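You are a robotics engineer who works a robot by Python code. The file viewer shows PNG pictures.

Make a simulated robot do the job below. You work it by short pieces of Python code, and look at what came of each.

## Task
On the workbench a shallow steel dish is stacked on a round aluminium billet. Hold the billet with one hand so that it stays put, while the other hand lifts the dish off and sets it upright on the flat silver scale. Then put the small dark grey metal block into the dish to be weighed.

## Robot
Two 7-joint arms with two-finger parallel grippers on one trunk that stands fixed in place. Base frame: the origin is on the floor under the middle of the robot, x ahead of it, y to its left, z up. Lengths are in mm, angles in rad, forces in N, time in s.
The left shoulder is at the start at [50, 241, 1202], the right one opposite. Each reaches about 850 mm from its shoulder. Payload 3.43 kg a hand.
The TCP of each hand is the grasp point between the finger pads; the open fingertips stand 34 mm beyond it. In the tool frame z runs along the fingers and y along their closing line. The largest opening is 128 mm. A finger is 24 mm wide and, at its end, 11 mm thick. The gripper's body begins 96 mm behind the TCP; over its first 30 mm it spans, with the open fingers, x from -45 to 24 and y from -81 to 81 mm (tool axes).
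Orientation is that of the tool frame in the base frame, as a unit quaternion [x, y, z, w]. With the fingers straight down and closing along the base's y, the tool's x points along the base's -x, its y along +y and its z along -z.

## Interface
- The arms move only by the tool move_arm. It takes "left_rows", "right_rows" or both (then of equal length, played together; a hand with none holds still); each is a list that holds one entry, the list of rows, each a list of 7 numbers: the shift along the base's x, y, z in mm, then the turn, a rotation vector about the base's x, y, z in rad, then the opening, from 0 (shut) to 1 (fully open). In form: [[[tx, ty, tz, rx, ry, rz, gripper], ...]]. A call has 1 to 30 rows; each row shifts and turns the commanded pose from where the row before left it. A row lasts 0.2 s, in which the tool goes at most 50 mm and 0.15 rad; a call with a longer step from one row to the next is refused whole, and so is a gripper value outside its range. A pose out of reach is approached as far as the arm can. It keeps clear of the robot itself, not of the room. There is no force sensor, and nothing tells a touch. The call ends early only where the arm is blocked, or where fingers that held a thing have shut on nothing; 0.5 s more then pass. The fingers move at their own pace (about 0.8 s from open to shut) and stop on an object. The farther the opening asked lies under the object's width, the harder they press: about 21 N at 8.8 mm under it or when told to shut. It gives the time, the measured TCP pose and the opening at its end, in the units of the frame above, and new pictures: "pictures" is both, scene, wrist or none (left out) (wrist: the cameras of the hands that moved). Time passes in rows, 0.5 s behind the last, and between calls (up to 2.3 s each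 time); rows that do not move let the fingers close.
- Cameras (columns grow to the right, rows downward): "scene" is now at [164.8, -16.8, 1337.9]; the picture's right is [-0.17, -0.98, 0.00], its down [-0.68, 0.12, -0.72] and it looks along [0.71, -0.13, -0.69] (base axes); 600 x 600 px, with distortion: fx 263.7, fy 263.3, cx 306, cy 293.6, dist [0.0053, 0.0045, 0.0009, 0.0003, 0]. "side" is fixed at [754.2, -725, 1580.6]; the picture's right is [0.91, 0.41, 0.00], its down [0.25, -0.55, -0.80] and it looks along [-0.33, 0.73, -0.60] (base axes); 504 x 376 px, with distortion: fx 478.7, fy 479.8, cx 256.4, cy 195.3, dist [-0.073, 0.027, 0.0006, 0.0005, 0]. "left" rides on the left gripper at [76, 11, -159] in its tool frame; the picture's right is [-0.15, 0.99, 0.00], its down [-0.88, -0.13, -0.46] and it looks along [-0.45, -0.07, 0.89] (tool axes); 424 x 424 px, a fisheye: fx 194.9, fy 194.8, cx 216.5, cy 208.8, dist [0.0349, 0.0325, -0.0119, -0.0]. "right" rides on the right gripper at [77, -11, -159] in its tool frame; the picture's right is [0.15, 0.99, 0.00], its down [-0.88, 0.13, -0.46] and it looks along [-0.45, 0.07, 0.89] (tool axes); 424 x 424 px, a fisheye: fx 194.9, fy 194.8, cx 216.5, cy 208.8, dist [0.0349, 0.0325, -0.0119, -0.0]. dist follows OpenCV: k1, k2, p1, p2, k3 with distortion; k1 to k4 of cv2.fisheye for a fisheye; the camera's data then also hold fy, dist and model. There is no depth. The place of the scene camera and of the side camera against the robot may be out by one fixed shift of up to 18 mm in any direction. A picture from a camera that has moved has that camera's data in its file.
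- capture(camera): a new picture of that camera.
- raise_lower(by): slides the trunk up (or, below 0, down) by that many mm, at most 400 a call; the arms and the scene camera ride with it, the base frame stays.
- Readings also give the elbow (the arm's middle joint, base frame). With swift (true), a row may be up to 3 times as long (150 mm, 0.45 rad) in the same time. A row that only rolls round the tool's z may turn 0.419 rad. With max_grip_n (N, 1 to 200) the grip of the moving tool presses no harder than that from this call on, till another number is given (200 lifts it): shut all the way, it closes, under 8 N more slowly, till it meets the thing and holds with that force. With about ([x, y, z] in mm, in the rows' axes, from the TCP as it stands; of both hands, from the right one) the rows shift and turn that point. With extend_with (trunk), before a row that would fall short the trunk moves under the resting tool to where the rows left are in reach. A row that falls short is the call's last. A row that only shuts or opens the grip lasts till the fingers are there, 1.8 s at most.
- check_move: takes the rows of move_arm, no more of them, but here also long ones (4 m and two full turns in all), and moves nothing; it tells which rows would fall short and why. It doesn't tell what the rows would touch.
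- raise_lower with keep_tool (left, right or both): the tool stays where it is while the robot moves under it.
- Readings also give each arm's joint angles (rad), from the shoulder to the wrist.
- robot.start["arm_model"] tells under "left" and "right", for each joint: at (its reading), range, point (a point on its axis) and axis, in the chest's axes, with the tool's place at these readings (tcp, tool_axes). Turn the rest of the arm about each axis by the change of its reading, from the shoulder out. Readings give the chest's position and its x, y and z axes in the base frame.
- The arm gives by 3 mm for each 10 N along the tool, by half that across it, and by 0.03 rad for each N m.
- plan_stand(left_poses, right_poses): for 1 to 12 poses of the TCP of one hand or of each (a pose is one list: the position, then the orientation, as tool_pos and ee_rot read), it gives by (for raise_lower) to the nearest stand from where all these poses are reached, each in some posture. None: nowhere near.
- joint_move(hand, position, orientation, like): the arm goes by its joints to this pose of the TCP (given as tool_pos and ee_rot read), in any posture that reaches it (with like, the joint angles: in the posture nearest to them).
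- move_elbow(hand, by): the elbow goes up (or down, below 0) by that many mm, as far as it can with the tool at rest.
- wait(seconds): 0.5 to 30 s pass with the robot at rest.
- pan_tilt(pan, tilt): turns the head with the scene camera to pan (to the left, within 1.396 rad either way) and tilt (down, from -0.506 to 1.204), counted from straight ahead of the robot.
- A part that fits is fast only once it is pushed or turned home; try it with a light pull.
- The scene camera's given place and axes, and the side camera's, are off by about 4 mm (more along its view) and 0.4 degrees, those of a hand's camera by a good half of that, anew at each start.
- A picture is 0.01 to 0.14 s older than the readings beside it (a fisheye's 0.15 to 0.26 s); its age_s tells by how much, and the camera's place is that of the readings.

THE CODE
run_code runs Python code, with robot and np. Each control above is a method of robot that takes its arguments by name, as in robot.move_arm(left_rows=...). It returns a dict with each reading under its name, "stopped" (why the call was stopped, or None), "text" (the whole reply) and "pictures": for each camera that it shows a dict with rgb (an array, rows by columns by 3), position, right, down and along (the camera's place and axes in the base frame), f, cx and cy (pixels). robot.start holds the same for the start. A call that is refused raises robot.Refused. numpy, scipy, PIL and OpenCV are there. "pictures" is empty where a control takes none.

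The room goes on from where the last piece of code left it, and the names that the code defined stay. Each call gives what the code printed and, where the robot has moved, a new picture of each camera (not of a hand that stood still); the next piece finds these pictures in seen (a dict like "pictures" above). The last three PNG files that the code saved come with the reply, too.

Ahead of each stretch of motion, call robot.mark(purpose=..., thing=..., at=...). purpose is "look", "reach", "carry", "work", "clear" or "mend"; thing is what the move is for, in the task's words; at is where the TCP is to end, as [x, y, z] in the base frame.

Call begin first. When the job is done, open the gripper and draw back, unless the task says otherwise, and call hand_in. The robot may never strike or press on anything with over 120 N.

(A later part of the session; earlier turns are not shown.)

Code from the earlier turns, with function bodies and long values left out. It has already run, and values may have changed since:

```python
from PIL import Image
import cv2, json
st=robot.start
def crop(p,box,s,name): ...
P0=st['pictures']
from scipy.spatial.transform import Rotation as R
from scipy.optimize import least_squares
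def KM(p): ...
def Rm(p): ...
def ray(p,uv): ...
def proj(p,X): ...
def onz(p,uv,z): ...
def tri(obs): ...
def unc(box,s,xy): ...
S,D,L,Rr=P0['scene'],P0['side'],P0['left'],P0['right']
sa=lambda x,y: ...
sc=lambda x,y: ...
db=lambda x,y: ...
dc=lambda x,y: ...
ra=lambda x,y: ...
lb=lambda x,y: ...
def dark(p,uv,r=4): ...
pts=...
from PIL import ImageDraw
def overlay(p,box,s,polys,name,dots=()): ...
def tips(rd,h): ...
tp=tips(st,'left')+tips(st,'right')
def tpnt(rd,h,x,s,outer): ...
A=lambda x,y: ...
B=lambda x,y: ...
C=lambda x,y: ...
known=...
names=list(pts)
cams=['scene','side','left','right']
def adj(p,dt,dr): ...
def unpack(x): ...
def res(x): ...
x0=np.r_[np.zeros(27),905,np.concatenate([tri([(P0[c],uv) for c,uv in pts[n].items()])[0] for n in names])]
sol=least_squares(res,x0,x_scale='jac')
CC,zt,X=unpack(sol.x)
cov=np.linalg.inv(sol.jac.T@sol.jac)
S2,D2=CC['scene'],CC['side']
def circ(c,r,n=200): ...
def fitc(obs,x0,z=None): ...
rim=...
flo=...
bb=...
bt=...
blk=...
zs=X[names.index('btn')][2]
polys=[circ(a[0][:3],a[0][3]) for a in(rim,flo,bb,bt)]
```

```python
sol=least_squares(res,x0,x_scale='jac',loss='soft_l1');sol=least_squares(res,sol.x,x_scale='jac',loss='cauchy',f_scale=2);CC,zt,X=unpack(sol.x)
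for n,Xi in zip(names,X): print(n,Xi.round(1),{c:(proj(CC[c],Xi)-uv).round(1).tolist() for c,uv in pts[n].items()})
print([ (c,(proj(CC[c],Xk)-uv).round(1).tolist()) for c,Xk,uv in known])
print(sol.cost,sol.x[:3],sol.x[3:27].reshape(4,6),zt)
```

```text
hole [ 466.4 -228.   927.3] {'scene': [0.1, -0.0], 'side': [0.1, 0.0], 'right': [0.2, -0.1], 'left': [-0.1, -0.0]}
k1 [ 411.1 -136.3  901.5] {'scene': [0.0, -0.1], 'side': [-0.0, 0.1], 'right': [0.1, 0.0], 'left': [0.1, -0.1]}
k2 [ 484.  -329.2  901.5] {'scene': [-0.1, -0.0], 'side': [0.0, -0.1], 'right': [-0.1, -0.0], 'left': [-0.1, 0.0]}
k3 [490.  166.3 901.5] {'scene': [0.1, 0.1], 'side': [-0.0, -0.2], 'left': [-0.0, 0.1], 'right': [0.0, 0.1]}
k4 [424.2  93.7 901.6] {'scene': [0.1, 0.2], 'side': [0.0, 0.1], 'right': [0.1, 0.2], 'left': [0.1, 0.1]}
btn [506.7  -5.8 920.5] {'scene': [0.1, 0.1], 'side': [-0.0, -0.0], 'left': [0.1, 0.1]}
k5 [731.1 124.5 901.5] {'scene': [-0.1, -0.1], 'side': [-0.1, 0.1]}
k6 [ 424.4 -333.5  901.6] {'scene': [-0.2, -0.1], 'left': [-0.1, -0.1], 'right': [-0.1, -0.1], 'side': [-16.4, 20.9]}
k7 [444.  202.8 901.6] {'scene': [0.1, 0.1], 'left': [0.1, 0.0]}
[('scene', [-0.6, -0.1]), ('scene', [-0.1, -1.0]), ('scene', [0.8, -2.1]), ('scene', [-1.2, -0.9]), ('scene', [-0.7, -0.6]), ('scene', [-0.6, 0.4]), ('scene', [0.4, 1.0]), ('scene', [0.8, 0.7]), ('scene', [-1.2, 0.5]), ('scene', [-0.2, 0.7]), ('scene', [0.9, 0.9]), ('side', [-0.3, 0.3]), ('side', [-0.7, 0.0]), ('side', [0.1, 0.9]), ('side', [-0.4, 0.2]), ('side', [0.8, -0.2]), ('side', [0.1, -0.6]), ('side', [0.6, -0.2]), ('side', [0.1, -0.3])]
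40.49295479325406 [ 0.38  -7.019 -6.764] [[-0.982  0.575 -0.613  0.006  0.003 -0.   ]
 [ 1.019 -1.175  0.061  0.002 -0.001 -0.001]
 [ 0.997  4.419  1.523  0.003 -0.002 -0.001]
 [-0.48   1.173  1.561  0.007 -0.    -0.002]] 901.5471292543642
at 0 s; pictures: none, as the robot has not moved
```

```python
del pts['k6']['side']
sol=least_squares(res,sol.x,x_scale='jac');CC,zt,X=unpack(sol.x)
CAL={c:(sol.x[3+6*i:6+6*i]+(sol.x[:3] if i<2 else 0),sol.x[6+6*i:9+6*i]) for i,c in enumerate(cams)}
S2,D2=CC['scene'],CC['side']
rim=fitc([(S2,[sa(*a) for a in[(112,228),(150,170),(290,130),(450,150),(560,210),(597,272),(560,332),(420,379),(330,376),(200,337),(135,285)]]),
(D2,[db(*a) for a in[(466,300),(510,200),(600,145),(700,131),(820,155),(920,235),(963,335),(930,425),(850,486),(730,507),(600,476),(520,420)]])],[600,-230,1020,65])
flo=fitc([(S2,[sa(*a) for a in[(200,240),(280,226),(350,226),(420,238),(500,275),(535,320),(148,280)]]),
(D2,[db(*a) for a in[(500,350),(540,270),(620,226),(700,218),(790,240),(870,300),(910,390),(902,445)]])],[600,-230,1000,55])
bb=fitc([(S2,[sa(*a) for a in[(130,570),(180,632),(250,664),(320,672),(400,655),(450,612)]]),
(D2,[db(*a) for a in[(508,600),(550,668),(620,708),(700,722),(790,700),(845,650)]])],[600,-230,900,50],zt)
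bt=fitc([(S2,[sa(*a) for a in[(155,395),(200,435),(270,463),(350,473),(430,464),(490,430)]]),
(D2,[db(*a) for a in[(525,465),(580,520),(660,555),(740,562),(800,548)]])],[600,-230,980,50])
print(zt,'rim',rim,'\nfloor',flo,'\nbase',bb,'\ntop',bt)
blk=[tri([(S2,sa(*a)),(D2,db(*b))]) for a,b in[((312,802),(363,303)),((507,797),(272,413)),((588,1012),(96,322)),((360,1020),(192,220))]]
print(blk)
zs=X[names.index('btn')][2]
print([onz(S2,sc(*a),zs).round(1) for a in[(190,168),(662,115),(735,592),(108,680)]])
print('disp',[tri([(S2,sc(*a)),(D2,dc(*b))]) for a,b in[((320,545),(302,157)),((531,514),(250,252)),((538,580),(186,238)),((316,611),(241,143))]])
polys=[circ(a[0][:3],a[0][3]) for a in(rim,flo,bb,bt)]
overlay(S2,(320,195,430,305),8,polys,'a.png');overlay(D2,(260,240,400,376),7,polys,'b.png');crop(S,(270,100,600,340),4,'c.png')
for n,uv in dict(oil=(302,230),jug=(362,222),spray=(414,218),brush=(490,259),brush2=(462,235),green=(478,236),green2=(520,230),pen=(521,308),pen2=(586,303),funnel=(238,243),edge=(300,378),edge2=(560,336)).items(): print(n,onz(S2,uv,zt).round())
```

```text
901.6814374603023 rim (array([ 643.869, -247.41 , 1032.527,   74.023]), np.float64(1.5337403397669789)) 
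floor (array([ 643.423, -248.377, 1003.84 ,   63.532]), np.float64(1.864715331109764)) 
base (array([ 644.706, -247.866,  901.705,   57.652]), np.float64(1.404419683347335)) 
top (array([ 644.29 , -246.954,  988.523,   60.625]), np.float64(1.3163509731708345))
[(array([ 508.4, -204.9,  928.3]), [[0.1, 0.1], [0.1, -0.1]]), (array([ 500.8, -262.6,  927.6]), [[0.1, 0.0], [0.1, -0.0]]), (array([ 424.7, -252.1,  926.7]), [[-0.3, -0.2], [-0.3, 0.1]]), (array([ 432.6, -192.4,  926. ]), [[0.2, 0.1], [0.2, -0.1]])]
[array([697. , 129.8, 920.7]), array([697.1, -34.7, 920.7]), array([479.9, -35.4, 920.7]), array([480.9, 131.5, 920.7])]
disp [(array([517.7,  78.4, 920.8]), [[-0.2, -0.1], [-0.1, 0.1]]), (array([518.9,  19.4, 920.4]), [[-0.2, -0.2], [-0.2, 0.2]]), (array([495.1,  18.3, 919.6]), [[-0.1, -0.1], [-0.1, 0.1]]), (array([494.2,  78.2, 920.4]), [[0.0, 0.0], [0.0, -0.0]])]
oil [ 889. -137.  902.]
jug [ 902. -338.  902.]
spray [ 896. -516.  902.]
brush [ 647. -610.  902.]
brush2 [ 771. -609.  902.]
green [ 757. -652.  902.]
green2 [ 764. -799.  902.]
pen [ 474. -556.  902.]
pen2 [ 462. -706.  902.]
funnel [850.  59. 902.]
edge [394. -51. 902.]
edge2 [ 394. -574.  902.]
at 0 s; pictures: a.png, b.png, c.png
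```

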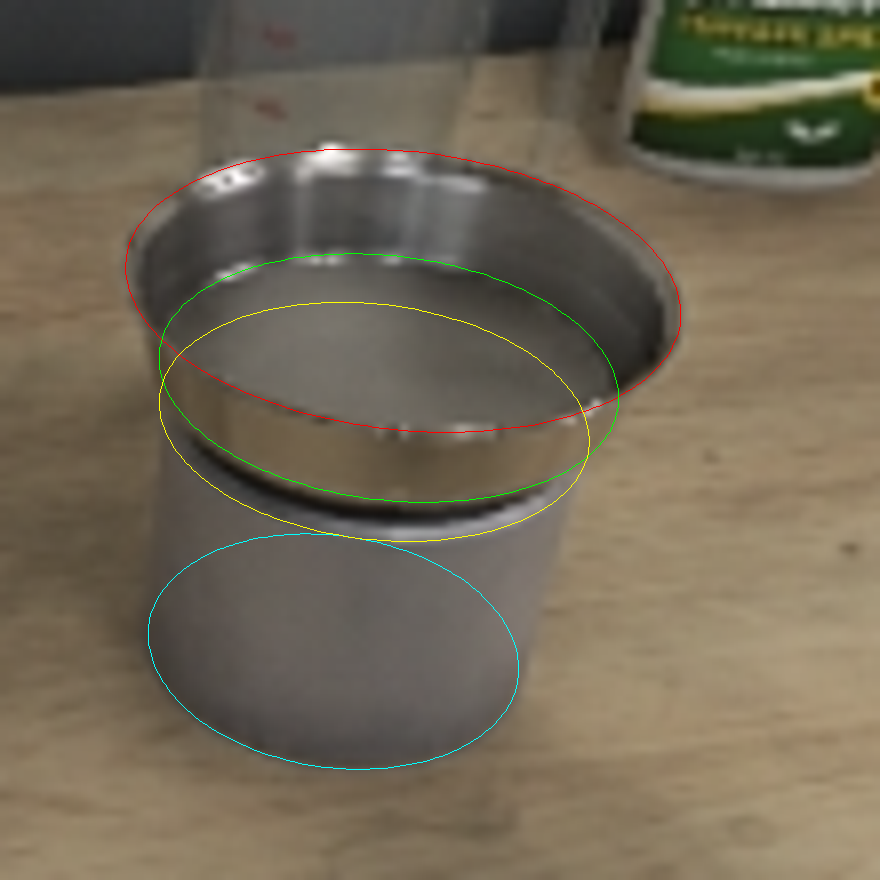

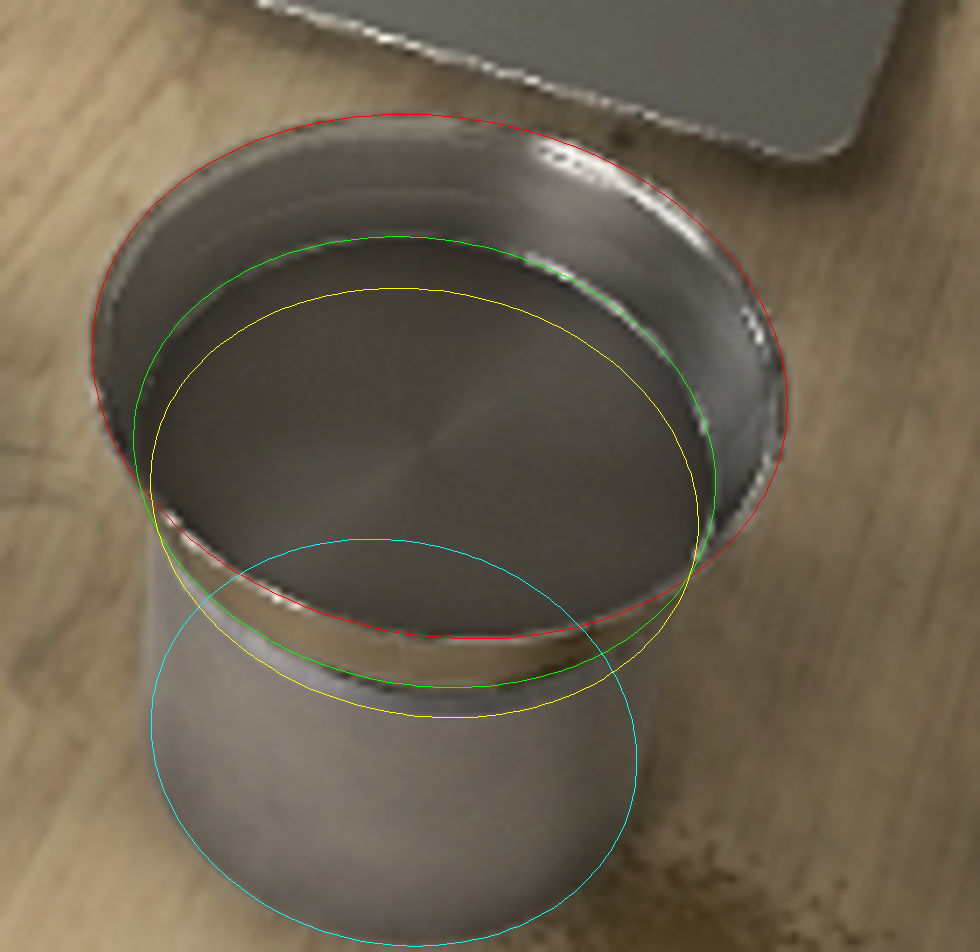

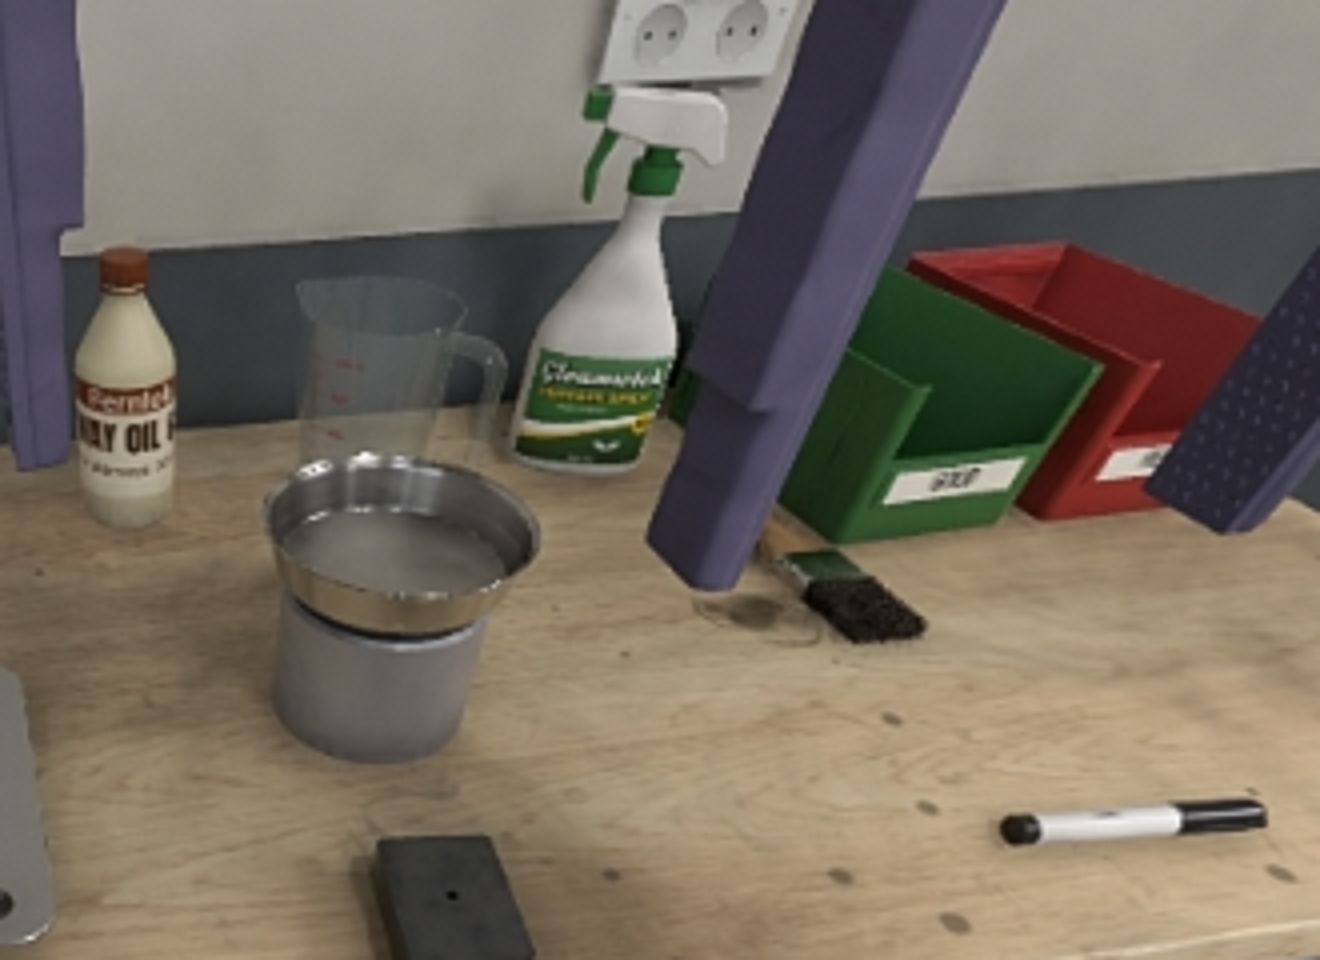

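```python
def edge_scan(p,C0,z,side,rr=np.arange(50,70,.25)):
    d=np.array(C0)-p['position'][:2];Dd=np.linalg.norm(d);d/=Dd;n=np.array([-d[1],d[0]])*side
    out=[]
    for r in rr:
        a=np.arcsin(r/Dd);t=np.array(C0)+r*(n*np.cos(a)-d*np.sin(a))
        U=proj(p,np.c_[np.tile(t,(len(z),1)),z]).astype(np.float32)
        out.append(cv2.remap(p['rgb'].astype(np.float32),U[:,0:1].copy(),U[:,1:2].copy(),cv2.INTER_LINEAR)[:,0].mean(0))
    out=np.array(out);g=np.linalg.norm(np.gradient(out,axis=0),axis=1);y=out[:,0]-out[:,2];m=(y[:8].mean()+y[-8:].mean())/2
    return rr[g.argmax()],rr[np.argmin(abs(y-m))]
Cb=np.array([644.2,-247.5])
for nme,p in(('scene',S2),('side',D2)):
    for s in(1,-1): print(nme,s,[edge_scan(p,Cb,np.arange(a,a+25,1.),s) for a in(910,935,955)])
Z=np.array([0,0,1.])
def az(a): return np.array([np.cos(np.radians(a)),np.sin(np.radians(a)),0])
def frame(z,y): 
    z=z/np.linalg.norm(z);y=y-z*(y@z);y/=np.linalg.norm(y);return R.from_matrix(np.stack([np.cross(y,z),y,z],1))
def Qside(psi,p): return frame(az(psi)*np.cos(np.radians(p))-Z*np.sin(np.radians(p)),az(psi+90))
def Qrim(a,t): return frame(-az(a)*np.sin(np.radians(t))-Z*np.cos(np.radians(t)),az(a))
def pose(rd,h): return np.array(rd[h+'_tool_pos'],float),R.from_quat(rd[h+'_ee_rot'])
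def rows_of(p0,q0,seq):
    out=[]
    for p,q,g in seq:
        out.append([*map(float,p-p0),*map(float,(q*q0.inv()).as_rotvec()),float(g)]);p0,q0=p,q
    return [out]
QR=Qside(45,20);GR=np.r_[Cb,952]-QR.apply([0,0,14]);preR=GR-az(45)*105+Z*35
print(GR,preR)
print(robot.check_move(right_rows=rows_of(*pose(st,'right'),[(preR,QR,1),(GR,QR,1)]))['text'])
for t in(20,23,25,28):
    QL=Qrim(140,t);tip=np.r_[Cb,1009]+az(140)*64.5;GL=tip-QL.apply([0,0,34]);preL=GL-QL.apply([0,0,70])
    print(t,GL,robot.check_move(left_rows=rows_of(*pose(st,'left'),[(preL,QL,.3),(GL,QL,.3),(GL+Z*40+az(140)*15,QL,0)]))['text'])
```

```text
scene 1 [(np.float64(59.25), np.float64(59.5)), (np.float64(59.5), np.float64(59.5)), (np.float64(59.25), np.float64(59.0))]
scene -1 [(np.float64(59.25), np.float64(59.25)), (np.float64(59.0), np.float64(59.0)), (np.float64(59.0), np.float64(59.25))]
side 1 [(np.float64(60.75), np.float64(60.25)), (np.float64(60.0), np.float64(60.0)), (np.float64(54.5), np.float64(60.0))]
side -1 [(np.float64(58.5), np.float64(59.0)), (np.float64(68.0), np.float64(59.0)), (np.float64(54.75), np.float64(58.75))]
[ 634.898 -256.802  956.788] [ 560.651 -331.049  991.788]
right hand would fall short: row 1, 2 (row 1: joint 1, 5 at its end (1 is at the shoulder); short by 25.0 mm and 0.105 rad; another posture of the arm reaches the last pose; with extend_with the robot looks for a place from which the rows are in reach)
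20 [ 585.882 -198.565 1040.95 ] left hand would fall short: row 1, 2, 3 (row 1: the arm would meet the robot's body; short by 39.0 mm and 0.105 rad; no clear posture reaches the last pose from here; it does with the tool turned by [-0.175, -0.192, 0.0] rad about the base axes; with extend_with the robot looks for a place from which the rows are in reach)
23 [ 584.613 -197.501 1040.297] left hand would fall short: row 1, 2, 3 (row 1: the arm would meet the robot's body; short by 12.0 mm and 0.035 rad; no clear posture reaches the last pose from here; it does with the tool turned by [-0.175, -0.192, 0.0] rad about the base axes; with extend_with the robot looks for a place from which the rows are in reach)
25 [ 583.783 -196.804 1039.814] left hand would fall short: row 2 (row 2: the arm would meet the robot's body; short by 46.0 mm and 0.0 rad; no clear posture reaches the last pose from here; it does with the tool turned by [-0.175, -0.192, 0.0] rad about the base axes; with extend_with the robot looks for a place from which the rows are in reach)
28 [ 582.563 -195.78  1039.02 ] every row is in reach
at 0 s; pictures: scene, side
```

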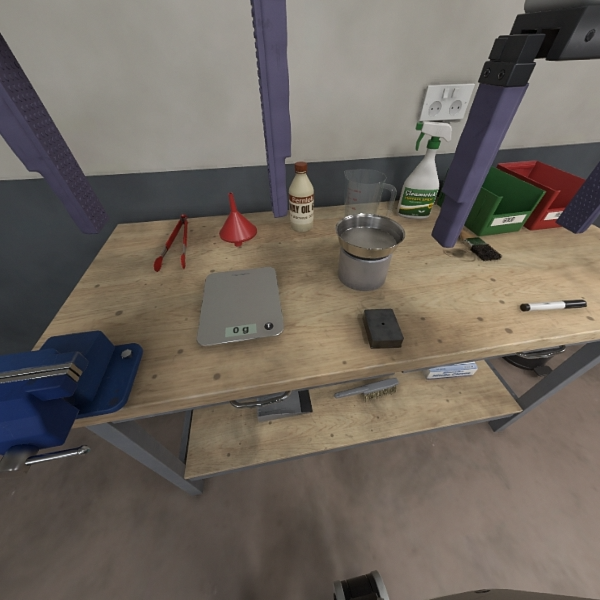

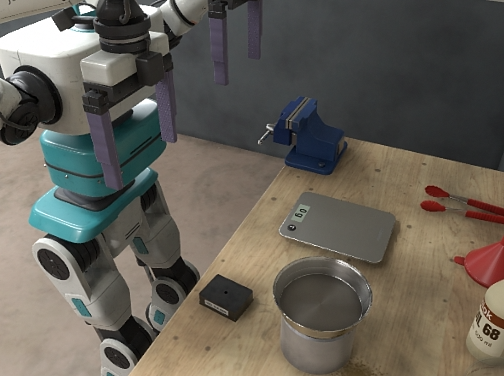

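```python
AM=st['arm_model']
def fk(h,q,cz=1201.9):
    m=AM[h];Rt=np.eye(3);t=np.zeros(3);P=[]
    for i in range(7):
        p=np.array(m['point'][i]);a=np.array(m['axis'][i]);a=a/np.linalg.norm(a)
        P.append(Rt@p+t)
        Ri=cv2.Rodrigues(a*(q[i]-m['at'][i]))[0]
        t=Rt@(p-Ri@p)+t;Rt=Rt@Ri
    o=np.array([0,0,cz])
    return Rt@np.array(m['tcp'])+t+o,Rt@np.array(m['tool_axes']).T,np.array(P)+o
def ik(h,p,Q,q0,cz=1201.9,w=1e-3):
    rg=np.array(AM[h]['range']);M=Q.as_matrix()
    def f(q):
        a,b,_=fk(h,q,cz);return np.r_[(a-p)/100,R.from_matrix(b@M.T).as_rotvec(),w*(q-q0)]
    s=least_squares(f,np.clip(q0,rg[:,0]+.02,rg[:,1]-.02),bounds=(rg[:,0]+.01,rg[:,1]-.01),max_nfev=60)
    return s.x,np.linalg.norm(s.fun[:6])
rng=np.random.default_rng(0);rg=np.array(AM['right']['range'])
sols=[]
for i in range(50):
    q,e=ik('right',GR,QR,rng.uniform(rg[:,0],rg[:,1]))
    if e<.005: sols.append((fk('right',q)[2][3].round(),q.round(2)))
for e,q in sorted(sols,key=lambda a:a[0][2]): print(e,q)
for psi in(0,15,30,45,60,75):
  for p in(20,30):
    Q=Qside(psi,p);G=np.r_[Cb,950]-Q.apply([0,0,14]);pre=G-az(psi)*90+Z*45
    print(psi,p,robot.check_move(right_rows=rows_of(*pose(st,'right'),[(pre,Q,1),(G,Q,1)]))['text'][:170])
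```

```text
[ 196. -356.  953.] [ 0.46  0.37  0.12  1.41  1.28 -1.18 -0.99]
[ 191. -373.  958.] [ 0.45  0.43  0.05  1.41  1.35 -1.11 -0.97]
[ 187. -392.  967.] [ 0.45  0.51 -0.04  1.41  1.43 -1.03 -0.96]
[ 252. -228.  967.] [ 0.66 -0.09  0.71  1.41 -2.42  1.61  1.87]
[ 184. -405.  975.] [ 0.46  0.56 -0.11  1.41 -1.65  0.98  2.19]
[ 182. -421.  986.] [ 0.47  0.63 -0.2   1.41 -1.57  0.91  2.19]
[ 181. -437. 1000.] [ 0.49  0.7  -0.3   1.41 -1.48  0.83  2.19]
[ 181. -449. 1011.] [ 0.52  0.76 -0.39  1.41  1.73 -0.78 -0.96]
[ 185. -480. 1056.] [ 0.67  0.92 -0.74  1.41 -1.1   0.59  2.08]
[ 188. -487. 1071.] [ 0.74  0.96 -0.86  1.41 -0.99  0.53  2.02]
[ 194. -495. 1095.] [ 0.88  1.01 -1.09  1.41 -0.77  0.46  1.9 ]
[ 197. -497. 1104.] [ 0.94  1.03 -1.18  1.41 -0.68  0.44  1.84]
[ 200. -498. 1113.] [ 1.    1.04 -1.27  1.41 -0.58  0.42  1.78]
[ 343. -163. 1134.] [ 1.36 -0.32  1.8   1.41  2.85  1.78  1.14]
[ 212. -501. 1147.] [ 1.25  1.05 -1.64  1.41 -0.14  0.37  1.46]
[ 212. -500. 1148.] [ 1.26  1.05 -1.65  1.41 -0.12  0.37  1.45]
[ 214. -500. 1151.] [ 1.29  1.05 -1.69  1.41 -0.07  0.37  1.41]
[ 216. -500. 1156.] [ 1.32  1.05 -1.74  1.41 -0.    0.37  1.36]
[ 225. -497. 1176.] [ 1.47  1.03 -1.96  1.41 -2.85 -0.38 -2.  ]
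[ 225. -497. 1177.] [ 1.47  1.02 -1.97  1.41 -2.84 -0.38 -2.01]
[ 226. -496. 1178.] [ 1.48  1.02 -1.99  1.41 -2.82 -0.39 -2.02]
[ 227. -496. 1180.] [ 1.5   1.02 -2.01  1.41  0.35  0.39  1.1 ]
[ 227. -496. 1181.] [ 1.5   1.02 -2.02  1.41  0.36  0.39  1.09]
[ 228. -495. 1183.] [ 1.51  1.01 -2.04  1.41 -2.75 -0.39 -2.07]
[ 232. -493. 1191.] [ 1.57  1.   -2.12  1.41 -2.64 -0.41 -2.15]
[ 235. -491. 1196.] [ 1.6   0.99 -2.18  1.41  0.57  0.42  0.94]
[ 235. -491. 1197.] [ 1.6   0.99 -2.18  1.41 -2.57 -0.42 -2.2 ]
[ 237. -489. 1201.] [ 1.63  0.98 -2.22  1.41 -2.51 -0.43 -2.24]
[ 246. -481. 1217.] [ 1.72  0.93 -2.38  1.41 -2.32 -0.48 -2.36]
[ 251. -477. 1224.] [ 1.76  0.9  -2.45  1.41  0.9   0.5   0.73]
[ 358. -221. 1234.] [ 1.72 -0.11  2.38  1.41 -0.82 -1.55 -2.36]
[ 259. -469. 1235.] [ 1.81  0.86 -2.56  1.41  1.03  0.55  0.67]
[ 358. -232. 1244.] [ 1.76 -0.07  2.45  1.41  2.26  1.51  0.74]
[ 355. -252. 1259.] [ 1.81 -0.    2.56  1.41 -0.98 -1.44 -2.45]
[ 355. -252. 1259.] [ 1.81 -0.    2.56  1.41  2.16  1.44  0.69]
0 20 right hand would fall short: row 2 (row 2: joint 1, 2 at its end (1 is at the shoulder); short by 28.0 mm and 0.0 rad; another posture of the arm reaches the last pose; w
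0 30 every row is in reach
15 20 every row is in reach
15 30 every row is in reach
30 20 right hand would fall short: row 1, 2 (row 1: joint 1 at its end (1 is at the shoulder); short by 17.0 mm and 0.07 rad; another posture of the arm reaches the last pose; 
30 30 every row is in reach
45 20 right hand would fall short: row 1, 2 (row 1: joint 1, 5 at its end (1 is at the shoulder); short by 25.0 mm and 0.105 rad; another posture of the arm reaches the last po
45 30 right hand would fall short: row 2 (row 2: joint 1, 5 at its end (1 is at the shoulder); short by 98.0 mm and 0.0 rad; another posture of the arm reaches the last pose; w
60 20 right hand would fall short: row 1, 2 (row 1: joint 1, 5 at its end (1 is at the shoulder); short by 48.0 mm and 0.209 rad; another posture of the arm reaches the last po
60 30 right hand would fall short: row 1, 2 (row 1: joint 1, 5 at its end (1 is at the shoulder); short by 27.0 mm and 0.105 rad; another posture of the arm reaches the last po
75 20 right hand would fall short: row 1, 2 (row 1: joint 1, 5 at its end (1 is at the shoulder); short by 76.0 mm and 0.367 rad; another posture of the arm reaches the last po
75 30 right hand would fall short: row 1, 2 (row 1: joint 1, 5 at its end (1 is at the shoulder); short by 58.0 mm and 0.262 rad; another posture of the arm reaches the last po
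at 0 s; pictures: scene, side
```

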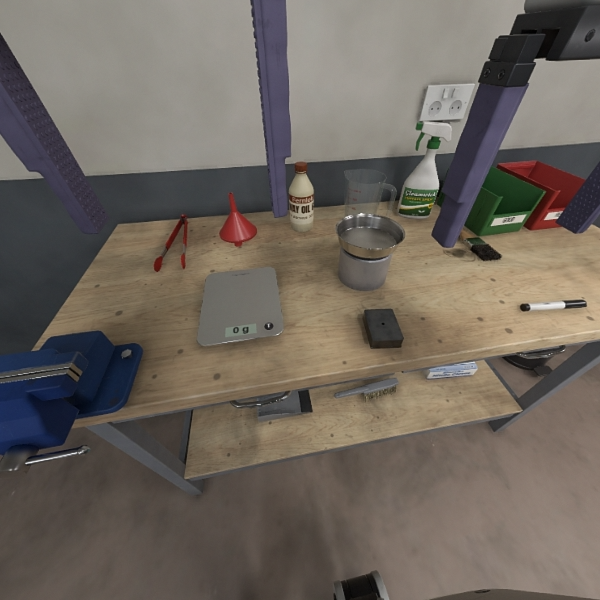

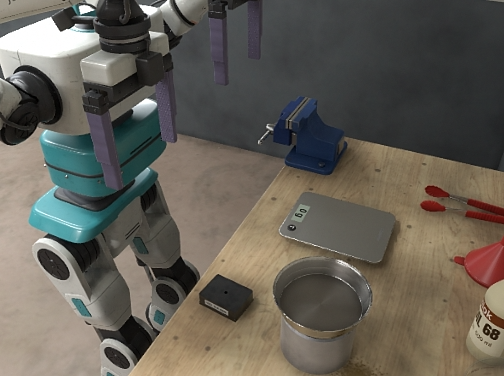

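```python
Cb=np.array([643.7,-247.6])
q0=np.array(st['right_joint angles'])
for psi in(35,45):
  QR=Qside(psi,22);GR=np.r_[Cb,948]-QR.apply([0,0,16]);preR=GR-az(psi)*105+Z*60
  print('psi',psi,preR)
  for seed in([.3,.8,-.3,1.7,1.7,-.8,-.9],[.5,1.0,-.7,1.7,2,-.6,-1],[.8,1.2,-1.1,1.7,2.3,-.5,-1.2]):
    q1,e=ik('right',preR,QR,np.array(seed));print(q1.round(2),round(e,4),fk('right',q1)[2][3].round())
    for s in np.linspace(0,1,7):
        a,b,P=fk('right',q0+(q1-q0)*s);print('   ',a.round(),b[:,2].round(2),b[:,1].round(2),P[3].round())
```

```text
psi 35 [ 545.537 -316.334 1013.994]
[ 0.05  1.02  0.01  1.9   1.56 -0.7  -0.52] 0.0 [  79. -506. 1042.]
    [ 357. -259. 1225.] [ 0. -0. -1.] [ 0.  1. -0.] [ 136. -456. 1409.]
    [ 400. -307. 1204.] [ 0.17  0.16 -0.97] [-0.06  0.99  0.16] [ 110. -500. 1362.]
    [ 435. -351. 1172.] [ 0.34  0.29 -0.9 ] [-0.16  0.96  0.24] [  89. -532. 1305.]
    [ 466. -379. 1131.] [ 0.48  0.37 -0.79] [-0.28  0.92  0.26] [  74. -549. 1240.]
    [ 494. -385. 1085.] [ 0.6   0.43 -0.67] [-0.39  0.89  0.22] [  67. -550. 1172.]
    [ 521. -365. 1043.] [ 0.69  0.49 -0.53] [-0.5   0.86  0.13] [  69. -535. 1104.]
    [ 546. -316. 1014.] [ 0.76  0.53 -0.37] [-0.57  0.82  0.  ] [  79. -506. 1042.]
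[ 0.45  1.42 -0.68  1.9   2.04 -0.28 -0.72] 0.0 [  89. -546. 1156.]
    [ 357. -259. 1225.] [ 0. -0. -1.] [ 0.  1. -0.] [ 136. -456. 1409.]
    [ 399. -299. 1202.] [ 0.16  0.18 -0.97] [-0.06  0.98  0.18] [ 104. -490. 1380.]
    [ 437. -338. 1174.] [ 0.33  0.32 -0.89] [-0.16  0.95  0.28] [  79. -517. 1342.]
    [ 470. -365. 1137.] [ 0.49  0.41 -0.77] [-0.28  0.91  0.31] [  64. -536. 1297.]
    [ 499. -374. 1095.] [ 0.61  0.47 -0.64] [-0.4   0.88  0.26] [  61. -548. 1249.]
    [ 525. -358. 1051.] [ 0.7  0.5 -0.5] [-0.5   0.85  0.15] [  70. -551. 1201.]
    [ 546. -316. 1014.] [ 0.76  0.53 -0.37] [-0.57  0.82  0.  ] [  89. -546. 1156.]
[ 0.84  1.46 -1.12  1.9   2.21 -0.22 -0.85] 0.0 [  94. -547. 1174.]
    [ 357. -259. 1225.] [ 0. -0. -1.] [ 0.  1. -0.] [ 136. -456. 1409.]
    [ 395. -305. 1206.] [ 0.17  0.19 -0.97] [-0.05  0.98  0.19] [  93. -489. 1384.]
    [ 429. -349. 1180.] [ 0.35  0.34 -0.87] [-0.14  0.94  0.31] [  62. -516. 1346.]
    [ 461. -379. 1143.] [ 0.51  0.44 -0.74] [-0.27  0.9   0.35] [  45. -536. 1300.]
    [ 492. -384. 1099.] [ 0.63  0.49 -0.6 ] [-0.39  0.87  0.3 ] [  46. -548. 1252.]
    [ 521. -362. 1054.] [ 0.71  0.52 -0.47] [-0.49  0.85  0.18] [  63. -551. 1208.]
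    [ 546. -316. 1014.] [ 0.76  0.53 -0.37] [-0.57  0.82  0.  ] [  94. -547. 1174.]
psi 45 [ 558.964 -332.336 1013.994]
[ 0.24  1.   -0.06  1.65  1.85 -0.91 -0.89] 0.0 [ 110. -501. 1043.]
    [ 357. -259. 1225.] [ 0. -0. -1.] [ 0.  1. -0.] [ 136. -456. 1409.]
    [ 394. -311. 1217.] [ 0.16  0.2  -0.97] [-0.1   0.98  0.19] [ 105. -501. 1363.]
    [ 426. -361. 1195.] [ 0.32  0.35 -0.88] [-0.23  0.93  0.29] [  82. -533. 1304.]
    [ 456. -396. 1158.] [ 0.45  0.46 -0.76] [-0.37  0.87  0.32] [  70. -549. 1237.]
    [ 488. -407. 1109.] [ 0.55  0.54 -0.63] [-0.5   0.82  0.27] [  71. -549. 1168.]
    [ 523. -387. 1057.] [ 0.62  0.6  -0.5 ] [-0.62  0.77  0.16] [  85. -533. 1101.]
    [ 559. -332. 1014.] [ 0.66  0.66 -0.37] [-0.71  0.71 -0.  ] [ 110. -501. 1043.]
[ 0.41  1.26 -0.48  1.65  2.23 -0.66 -1.07] 0.0 [ 107. -534. 1115.]
    [ 357. -259. 1225.] [ 0. -0. -1.] [ 0.  1. -0.] [ 136. -456. 1409.]
    [ 393. -302. 1214.] [ 0.14  0.22 -0.97] [-0.1   0.97  0.21] [ 104. -494. 1374.]
    [ 426. -344. 1193.] [ 0.29  0.4  -0.87] [-0.24  0.91  0.33] [  79. -523. 1328.]
    [ 459. -376. 1160.] [ 0.43  0.52 -0.74] [-0.39  0.85  0.36] [  67. -543. 1275.]
    [ 492. -389. 1115.] [ 0.54  0.59 -0.6 ] [-0.53  0.79  0.3 ] [  68. -551. 1219.]
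    [ 526. -376. 1063.] [ 0.61  0.63 -0.48] [-0.63  0.75  0.18] [  81. -548. 1164.]
    [ 559. -332. 1014.] [ 0.66  0.66 -0.37] [-0.71  0.71 -0.  ] [ 107. -534. 1115.]
[ 0.79  1.37 -0.98  1.65  2.52 -0.56 -1.25] 0.0 [ 113. -542. 1155.]
    [ 357. -259. 1225.] [ 0. -0. -1.] [ 0.  1. -0.] [ 136. -456. 1409.]
    [ 388. -305. 1216.] [ 0.13  0.24 -0.96] [-0.09  0.97  0.23] [  94. -492. 1380.]
    [ 418. -348. 1197.] [ 0.29  0.43 -0.85] [-0.24  0.9   0.37] [  64. -520. 1338.]
    [ 450. -380. 1165.] [ 0.44  0.56 -0.7 ] [-0.39  0.82  0.41] [  51. -540. 1288.]
    [ 486. -391. 1119.] [ 0.55  0.63 -0.55] [-0.53  0.77  0.34] [  55. -550. 1236.]
    [ 523. -375. 1067.] [ 0.62  0.65 -0.44] [-0.64  0.75  0.2 ] [  77. -550. 1190.]
    [ 559. -332. 1014.] [ 0.66  0.66 -0.37] [-0.71  0.71 -0.  ] [ 113. -542. 1155.]
at 0 s; pictures: none, as the robot has not moved
```

```python
psi=42
QR=Qside(psi,22);GR=np.r_[Cb,948]-QR.apply([0,0,16]);preR=GR-QR.apply([0,0,120])
q1,e=ik('right',preR,QR,np.array([.25,1.05,-.2,1.7,1.85,-.8,-.9]));print(preR,q1,e)
robot.mark(purpose='reach',thing='round aluminium billet',at=GR.round(1).tolist())
r=robot.joint_move(hand='right',position=preR.tolist(),orientation=QR.as_quat().tolist(),like=q1.tolist())
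print(r['text'])
```

```text
[ 549.992 -331.975  998.946] [ 0.139  1.082 -0.095  1.721  1.903 -0.744 -0.88 ] 3.699099181725118e-07
t: 3.0
left_tool_pos: [371.9, 33.5, 1263.3]
left_ee_rot: [-0.001, 1.0, -0.001, 0.0]
left_gripper_width: 128.1
left_joint angles: [2.239, 0.264, -1.463, 1.445, -0.935, 1.894, -1.813]
left_elbow: [288.7, 305.1, 1388.9]
right_tool_pos: [550.5, -331.2, 999.0]
right_ee_rot: [-0.297, 0.774, 0.2, 0.522]
right_gripper_width: 127.7
right_joint angles: [0.136, 1.054, -0.065, 1.724, 1.864, -0.773, -0.86]
right_elbow: [94.2, -512.4, 1052.0]
trunk travel left (down, up): [-373.0, 28.0]
chest position: [-0.6, -0.4, 1201.4]
chest axes: [[1.0, 0.0, 0.0], [0.0, 1.0, 0.0], [0.0, 0.0, 1.0]]
head pan, tilt: [-0.175, 0.763]
at 3 s; pictures: scene, right, side
```

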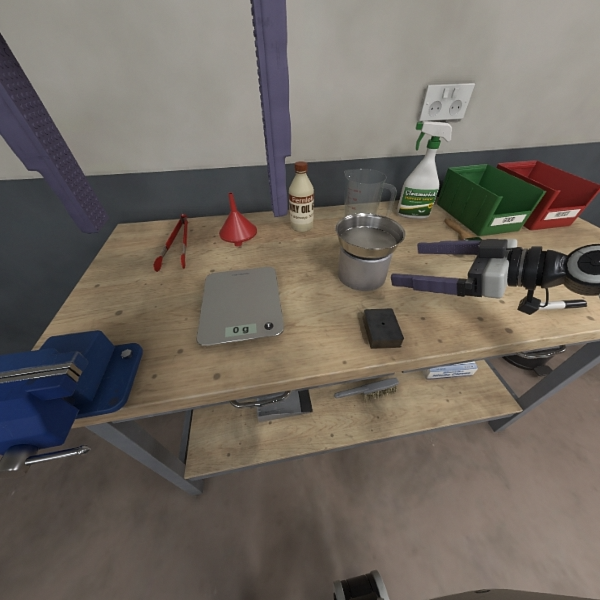

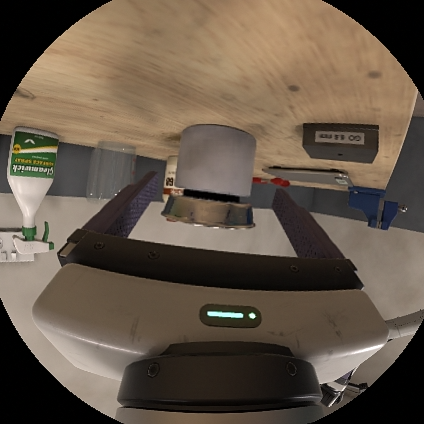

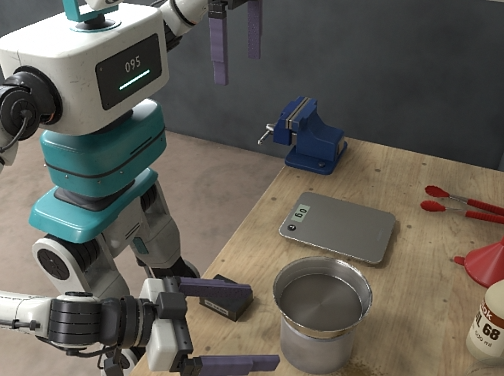

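```python
P1=dict(seen);r1=r
def cal(p,c): return adj(p,*CAL[c])
def calh(p,h):
    M=Rm(p)@np.linalg.inv(Rm(P0[h]));return adj(p,M@CAL[h][0],M@CAL[h][1])
H=P1['right'];Hc=calh(H,'right')
print(H['position'],Hc['position'],CAL)
polys=[circ(np.r_[Cb,1032.5],74),circ(np.r_[Cb,1002],62),circ(np.r_[Cb,zt],59.3),circ(np.r_[Cb,989],59.3)]+tips(r,'right')
overlay(H,(135,110,300,240),7,polys,'a.png')
crop(H,(150,170,270,240),10,'b.png')
T,Q=pose(r,'right')
cam=[T+Q.apply([[77,-11,-159],[97,-11,-159],[97,-11,-179],[77,-11,-179],[77,-11,-159]])]
body=[T+Q.apply([[-45,-81,-96],[24,-81,-96],[24,81,-96],[-45,81,-96],[-45,-81,-96]])]
overlay(cal(P1['scene'],'scene'),(380,220,600,330),6,tips(r,'right')+cam+body,'c.png')
```

```text
[ 426.5 -459.6  987.5] [ 423.846 -459.539  987.699] {'scene': (array([-0.439, -6.224, -7.426]), array([ 0.005,  0.003, -0.001])), 'side': (array([ 1.61 , -8.067, -6.691]), array([ 0.002, -0.   , -0.001])), 'left': (array([1.052, 3.214, 1.54 ]), array([ 0.004, -0.002, -0.001])), 'right': (array([-0.539,  1.822,  1.865]), array([ 0.005, -0.   , -0.002]))}
at 3 s; pictures: a.png, b.png, c.png
```

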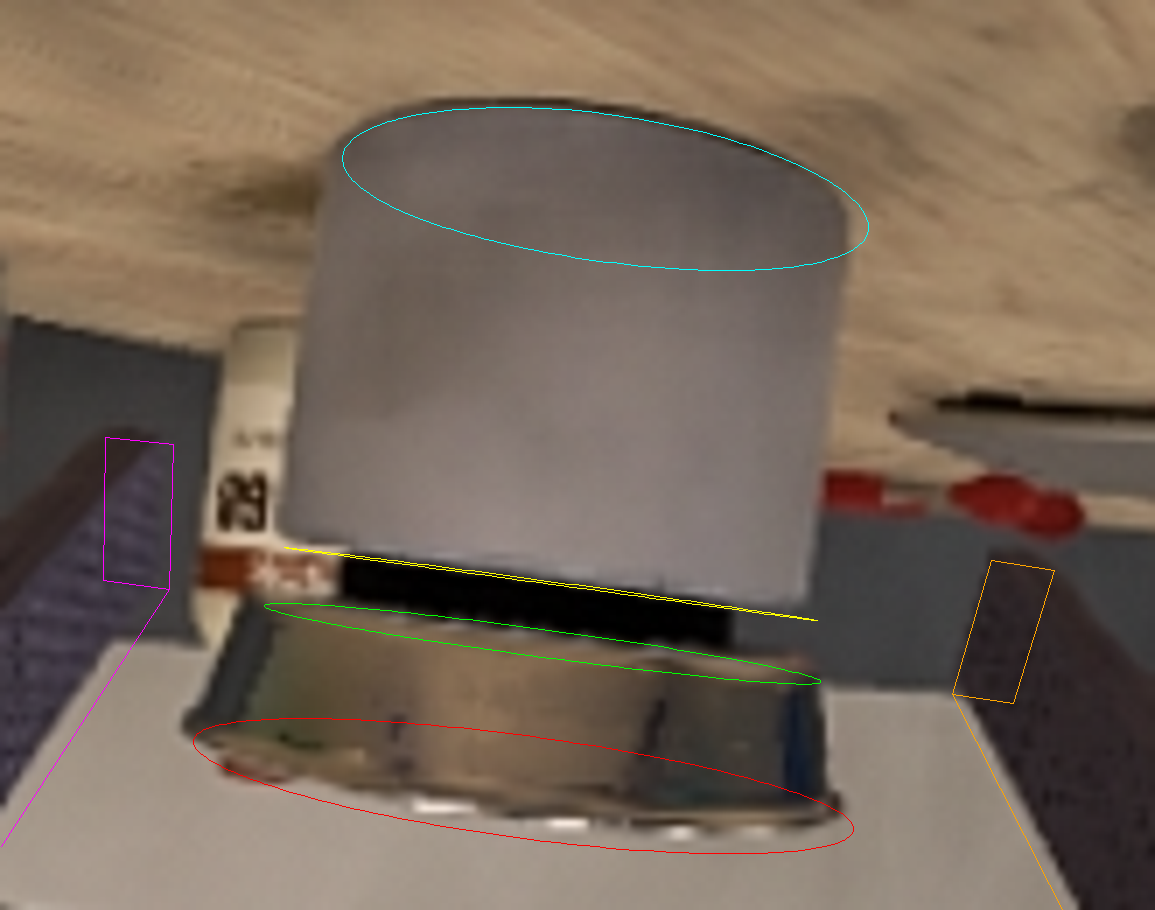

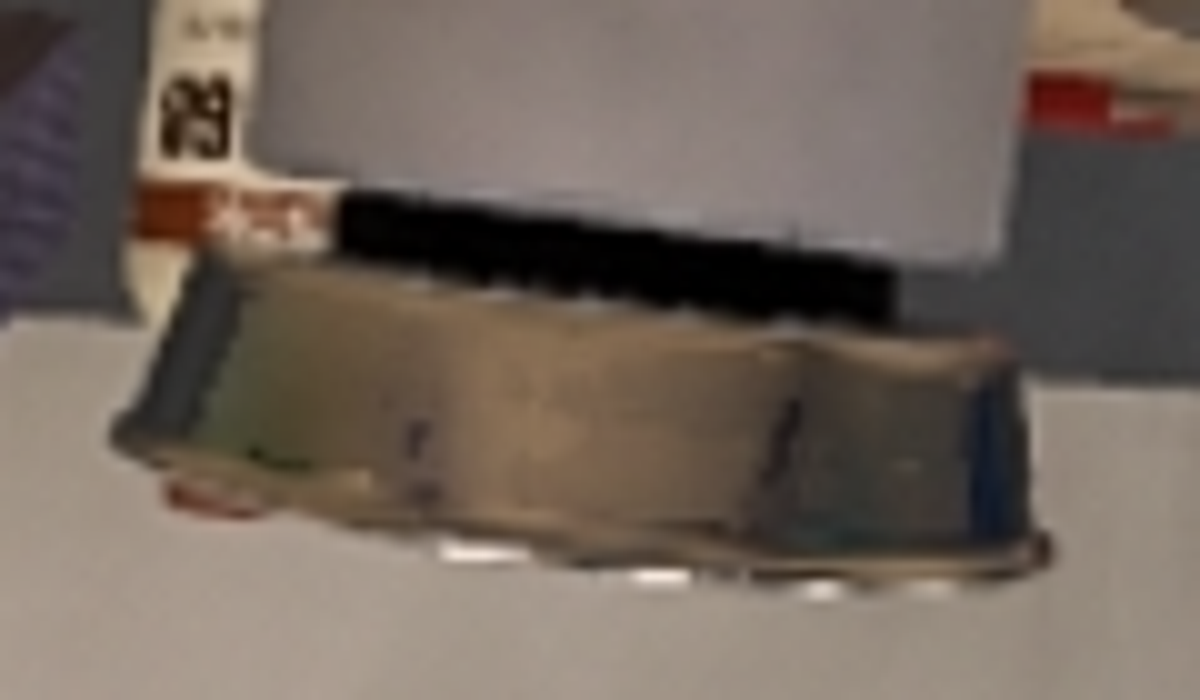

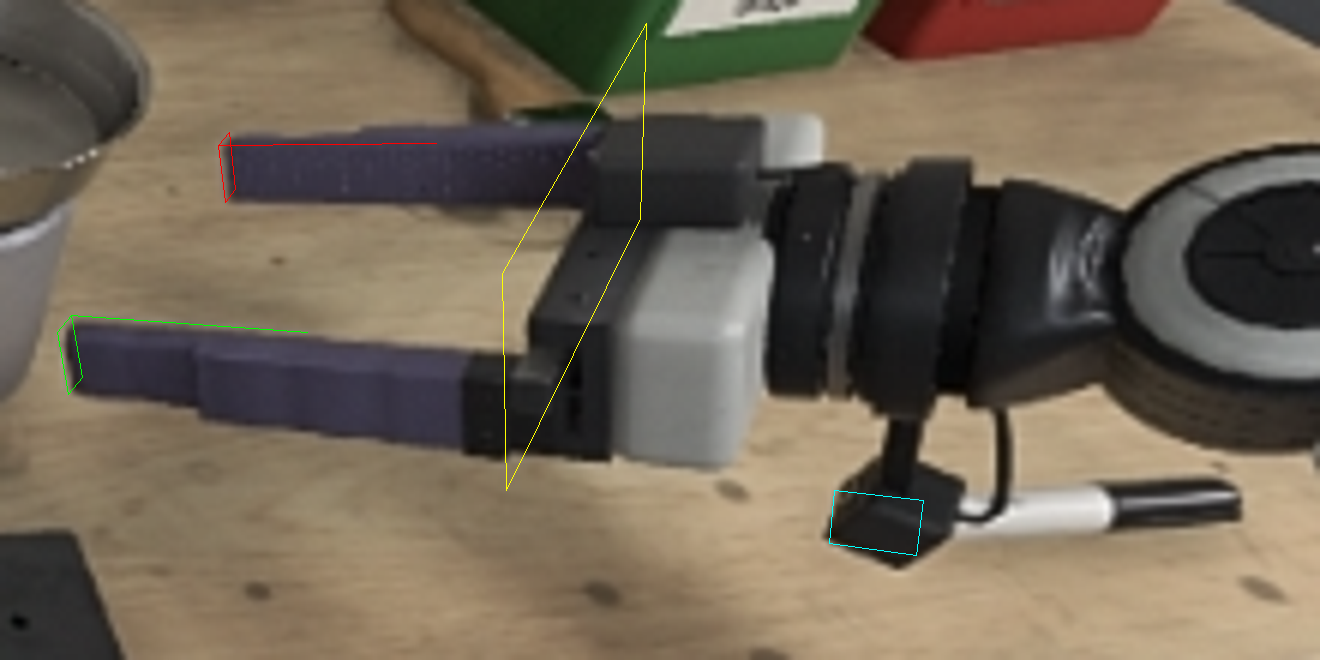

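```python
def intool(p,rd,h,uv,zt_):
    T,Q=pose(rd,h);o=Q.inv().apply(p['position']-T);d=Q.inv().apply(ray(p,uv));return o+d*(zt_-o[2])/d[2]
for nm,p in(('raw',P0['right']),('cal',CC['right'])):
    print(nm,[intool(p,st,'right',uv,33).round(1) for uv in(ra(639,230),ra(611,335),unc((50,130),4,(433,170)),unc((50,130),4,(432,243)))])
    T,Q=pose(st,'right');print(Q.inv().apply(p['position']-T),Q.inv().apply(p['along']))
T,Q=pose(r,'right');print(Q.inv().apply(H['position']-T),Q.inv().apply(H['along']),(Q*QR.inv()).as_rotvec())
ha=lambda x,y:unc((135,110),7,(x,y));hb=lambda x,y:unc((150,170),10,(x,y))
def sil(p,uv,C0):
    d=ray(p,uv);o=p['position'];t=((C0-o[:2])@d[:2])/(d[:2]@d[:2]);X=o+t*d
    return np.array([np.cross(d[:2]/np.linalg.norm(d[:2]),X[:2]-C0),X[2]]).round(1)
for nm,p in(('raw',H),('cal',Hc)):
    print(nm,'billet',[sil(p,ha(*a),Cb) for a in[(318,210),(300,335),(284,470),(848,260),(832,420),(812,560)]])
    print('  foot',[sil(p,hb(*a),Cb) for a in[(338,188),(335,255),(897,262),(895,325)]])
    print('  wall',[sil(p,hb(*a),Cb) for a in[(193,262),(165,335),(130,402),(108,432),(1022,365),(1029,440),(1033,520),(1053,550)]])
for s in(1,-1):print(edge_scan(Hc,Cb,np.arange(910,930.),s))
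overlay(Hc,(135,110,300,240),7,polys,'a.png')
overlay(cal(P1['side'],'side'),(130,250,380,376),5,tips(r,'right')+polys[:4],'b.png')
```

```text
raw [array([11.2, 61.2, 33. ]), array([-10. ,  61.5,  33. ]), array([ 10.5, -65.1,  33. ]), array([-10.2, -64.8,  33. ])]
[  74.   -12.9 -157.9] [-0.452  0.067  0.889]
cal [array([10.8, 64.7, 33. ]), array([-10.6,  65. ,  33. ]), array([ 10.6, -62.9,  33. ]), array([-10.3, -62.6,  33. ])]
[  74.539  -11.078 -159.765] [-0.453  0.07   0.889]
[  77.419  -12.543 -160.76 ] [-0.451  0.068  0.89 ] [-0.001 -0.    -0.001]
raw billet [array([-62.7, 915. ]), array([-62.3, 942.9]), array([-61.6, 972.4]), array([ 55.6, 909.1]), array([ 56.5, 945.2]), array([ 56.3, 976.1])]
  foot [array([-46.9, 988.3]), array([-46. , 998.5]), array([ 40.4, 987.9]), array([ 41.5, 997.6])]
  wall [array([ -67.3, 1002. ]), array([ -70.2, 1013.4]), array([ -74.3, 1023.9]), array([ -77.2, 1028.7]), array([  61.6, 1000.6]), array([  64.4, 1011.7]), array([  66.9, 1023.6]), array([  70.6, 1027.5])]
cal billet [array([-59.8, 914.4]), array([-59.6, 942.6]), array([-58.9, 972.4]), array([ 59.2, 909.3]), array([ 60. , 945.5]), array([ 59.7, 976.6])]
  foot [array([-44.1, 988.4]), array([-43.3, 998.7]), array([ 43.7, 988.4]), array([ 44.8, 998.1])]
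  wall [array([ -64.8, 1002.2]), array([ -67.7, 1013.6]), array([ -71.9, 1024.2]), array([ -74.8, 1029. ]), array([  65. , 1001.2]), array([  67.7, 1012.3]), array([  70.2, 1024.3]), array([  73.9, 1028.3])]
(np.float64(59.25), np.float64(58.75))
(np.float64(60.5), np.float64(59.5))
at 3 s; pictures: a.png, b.png
```

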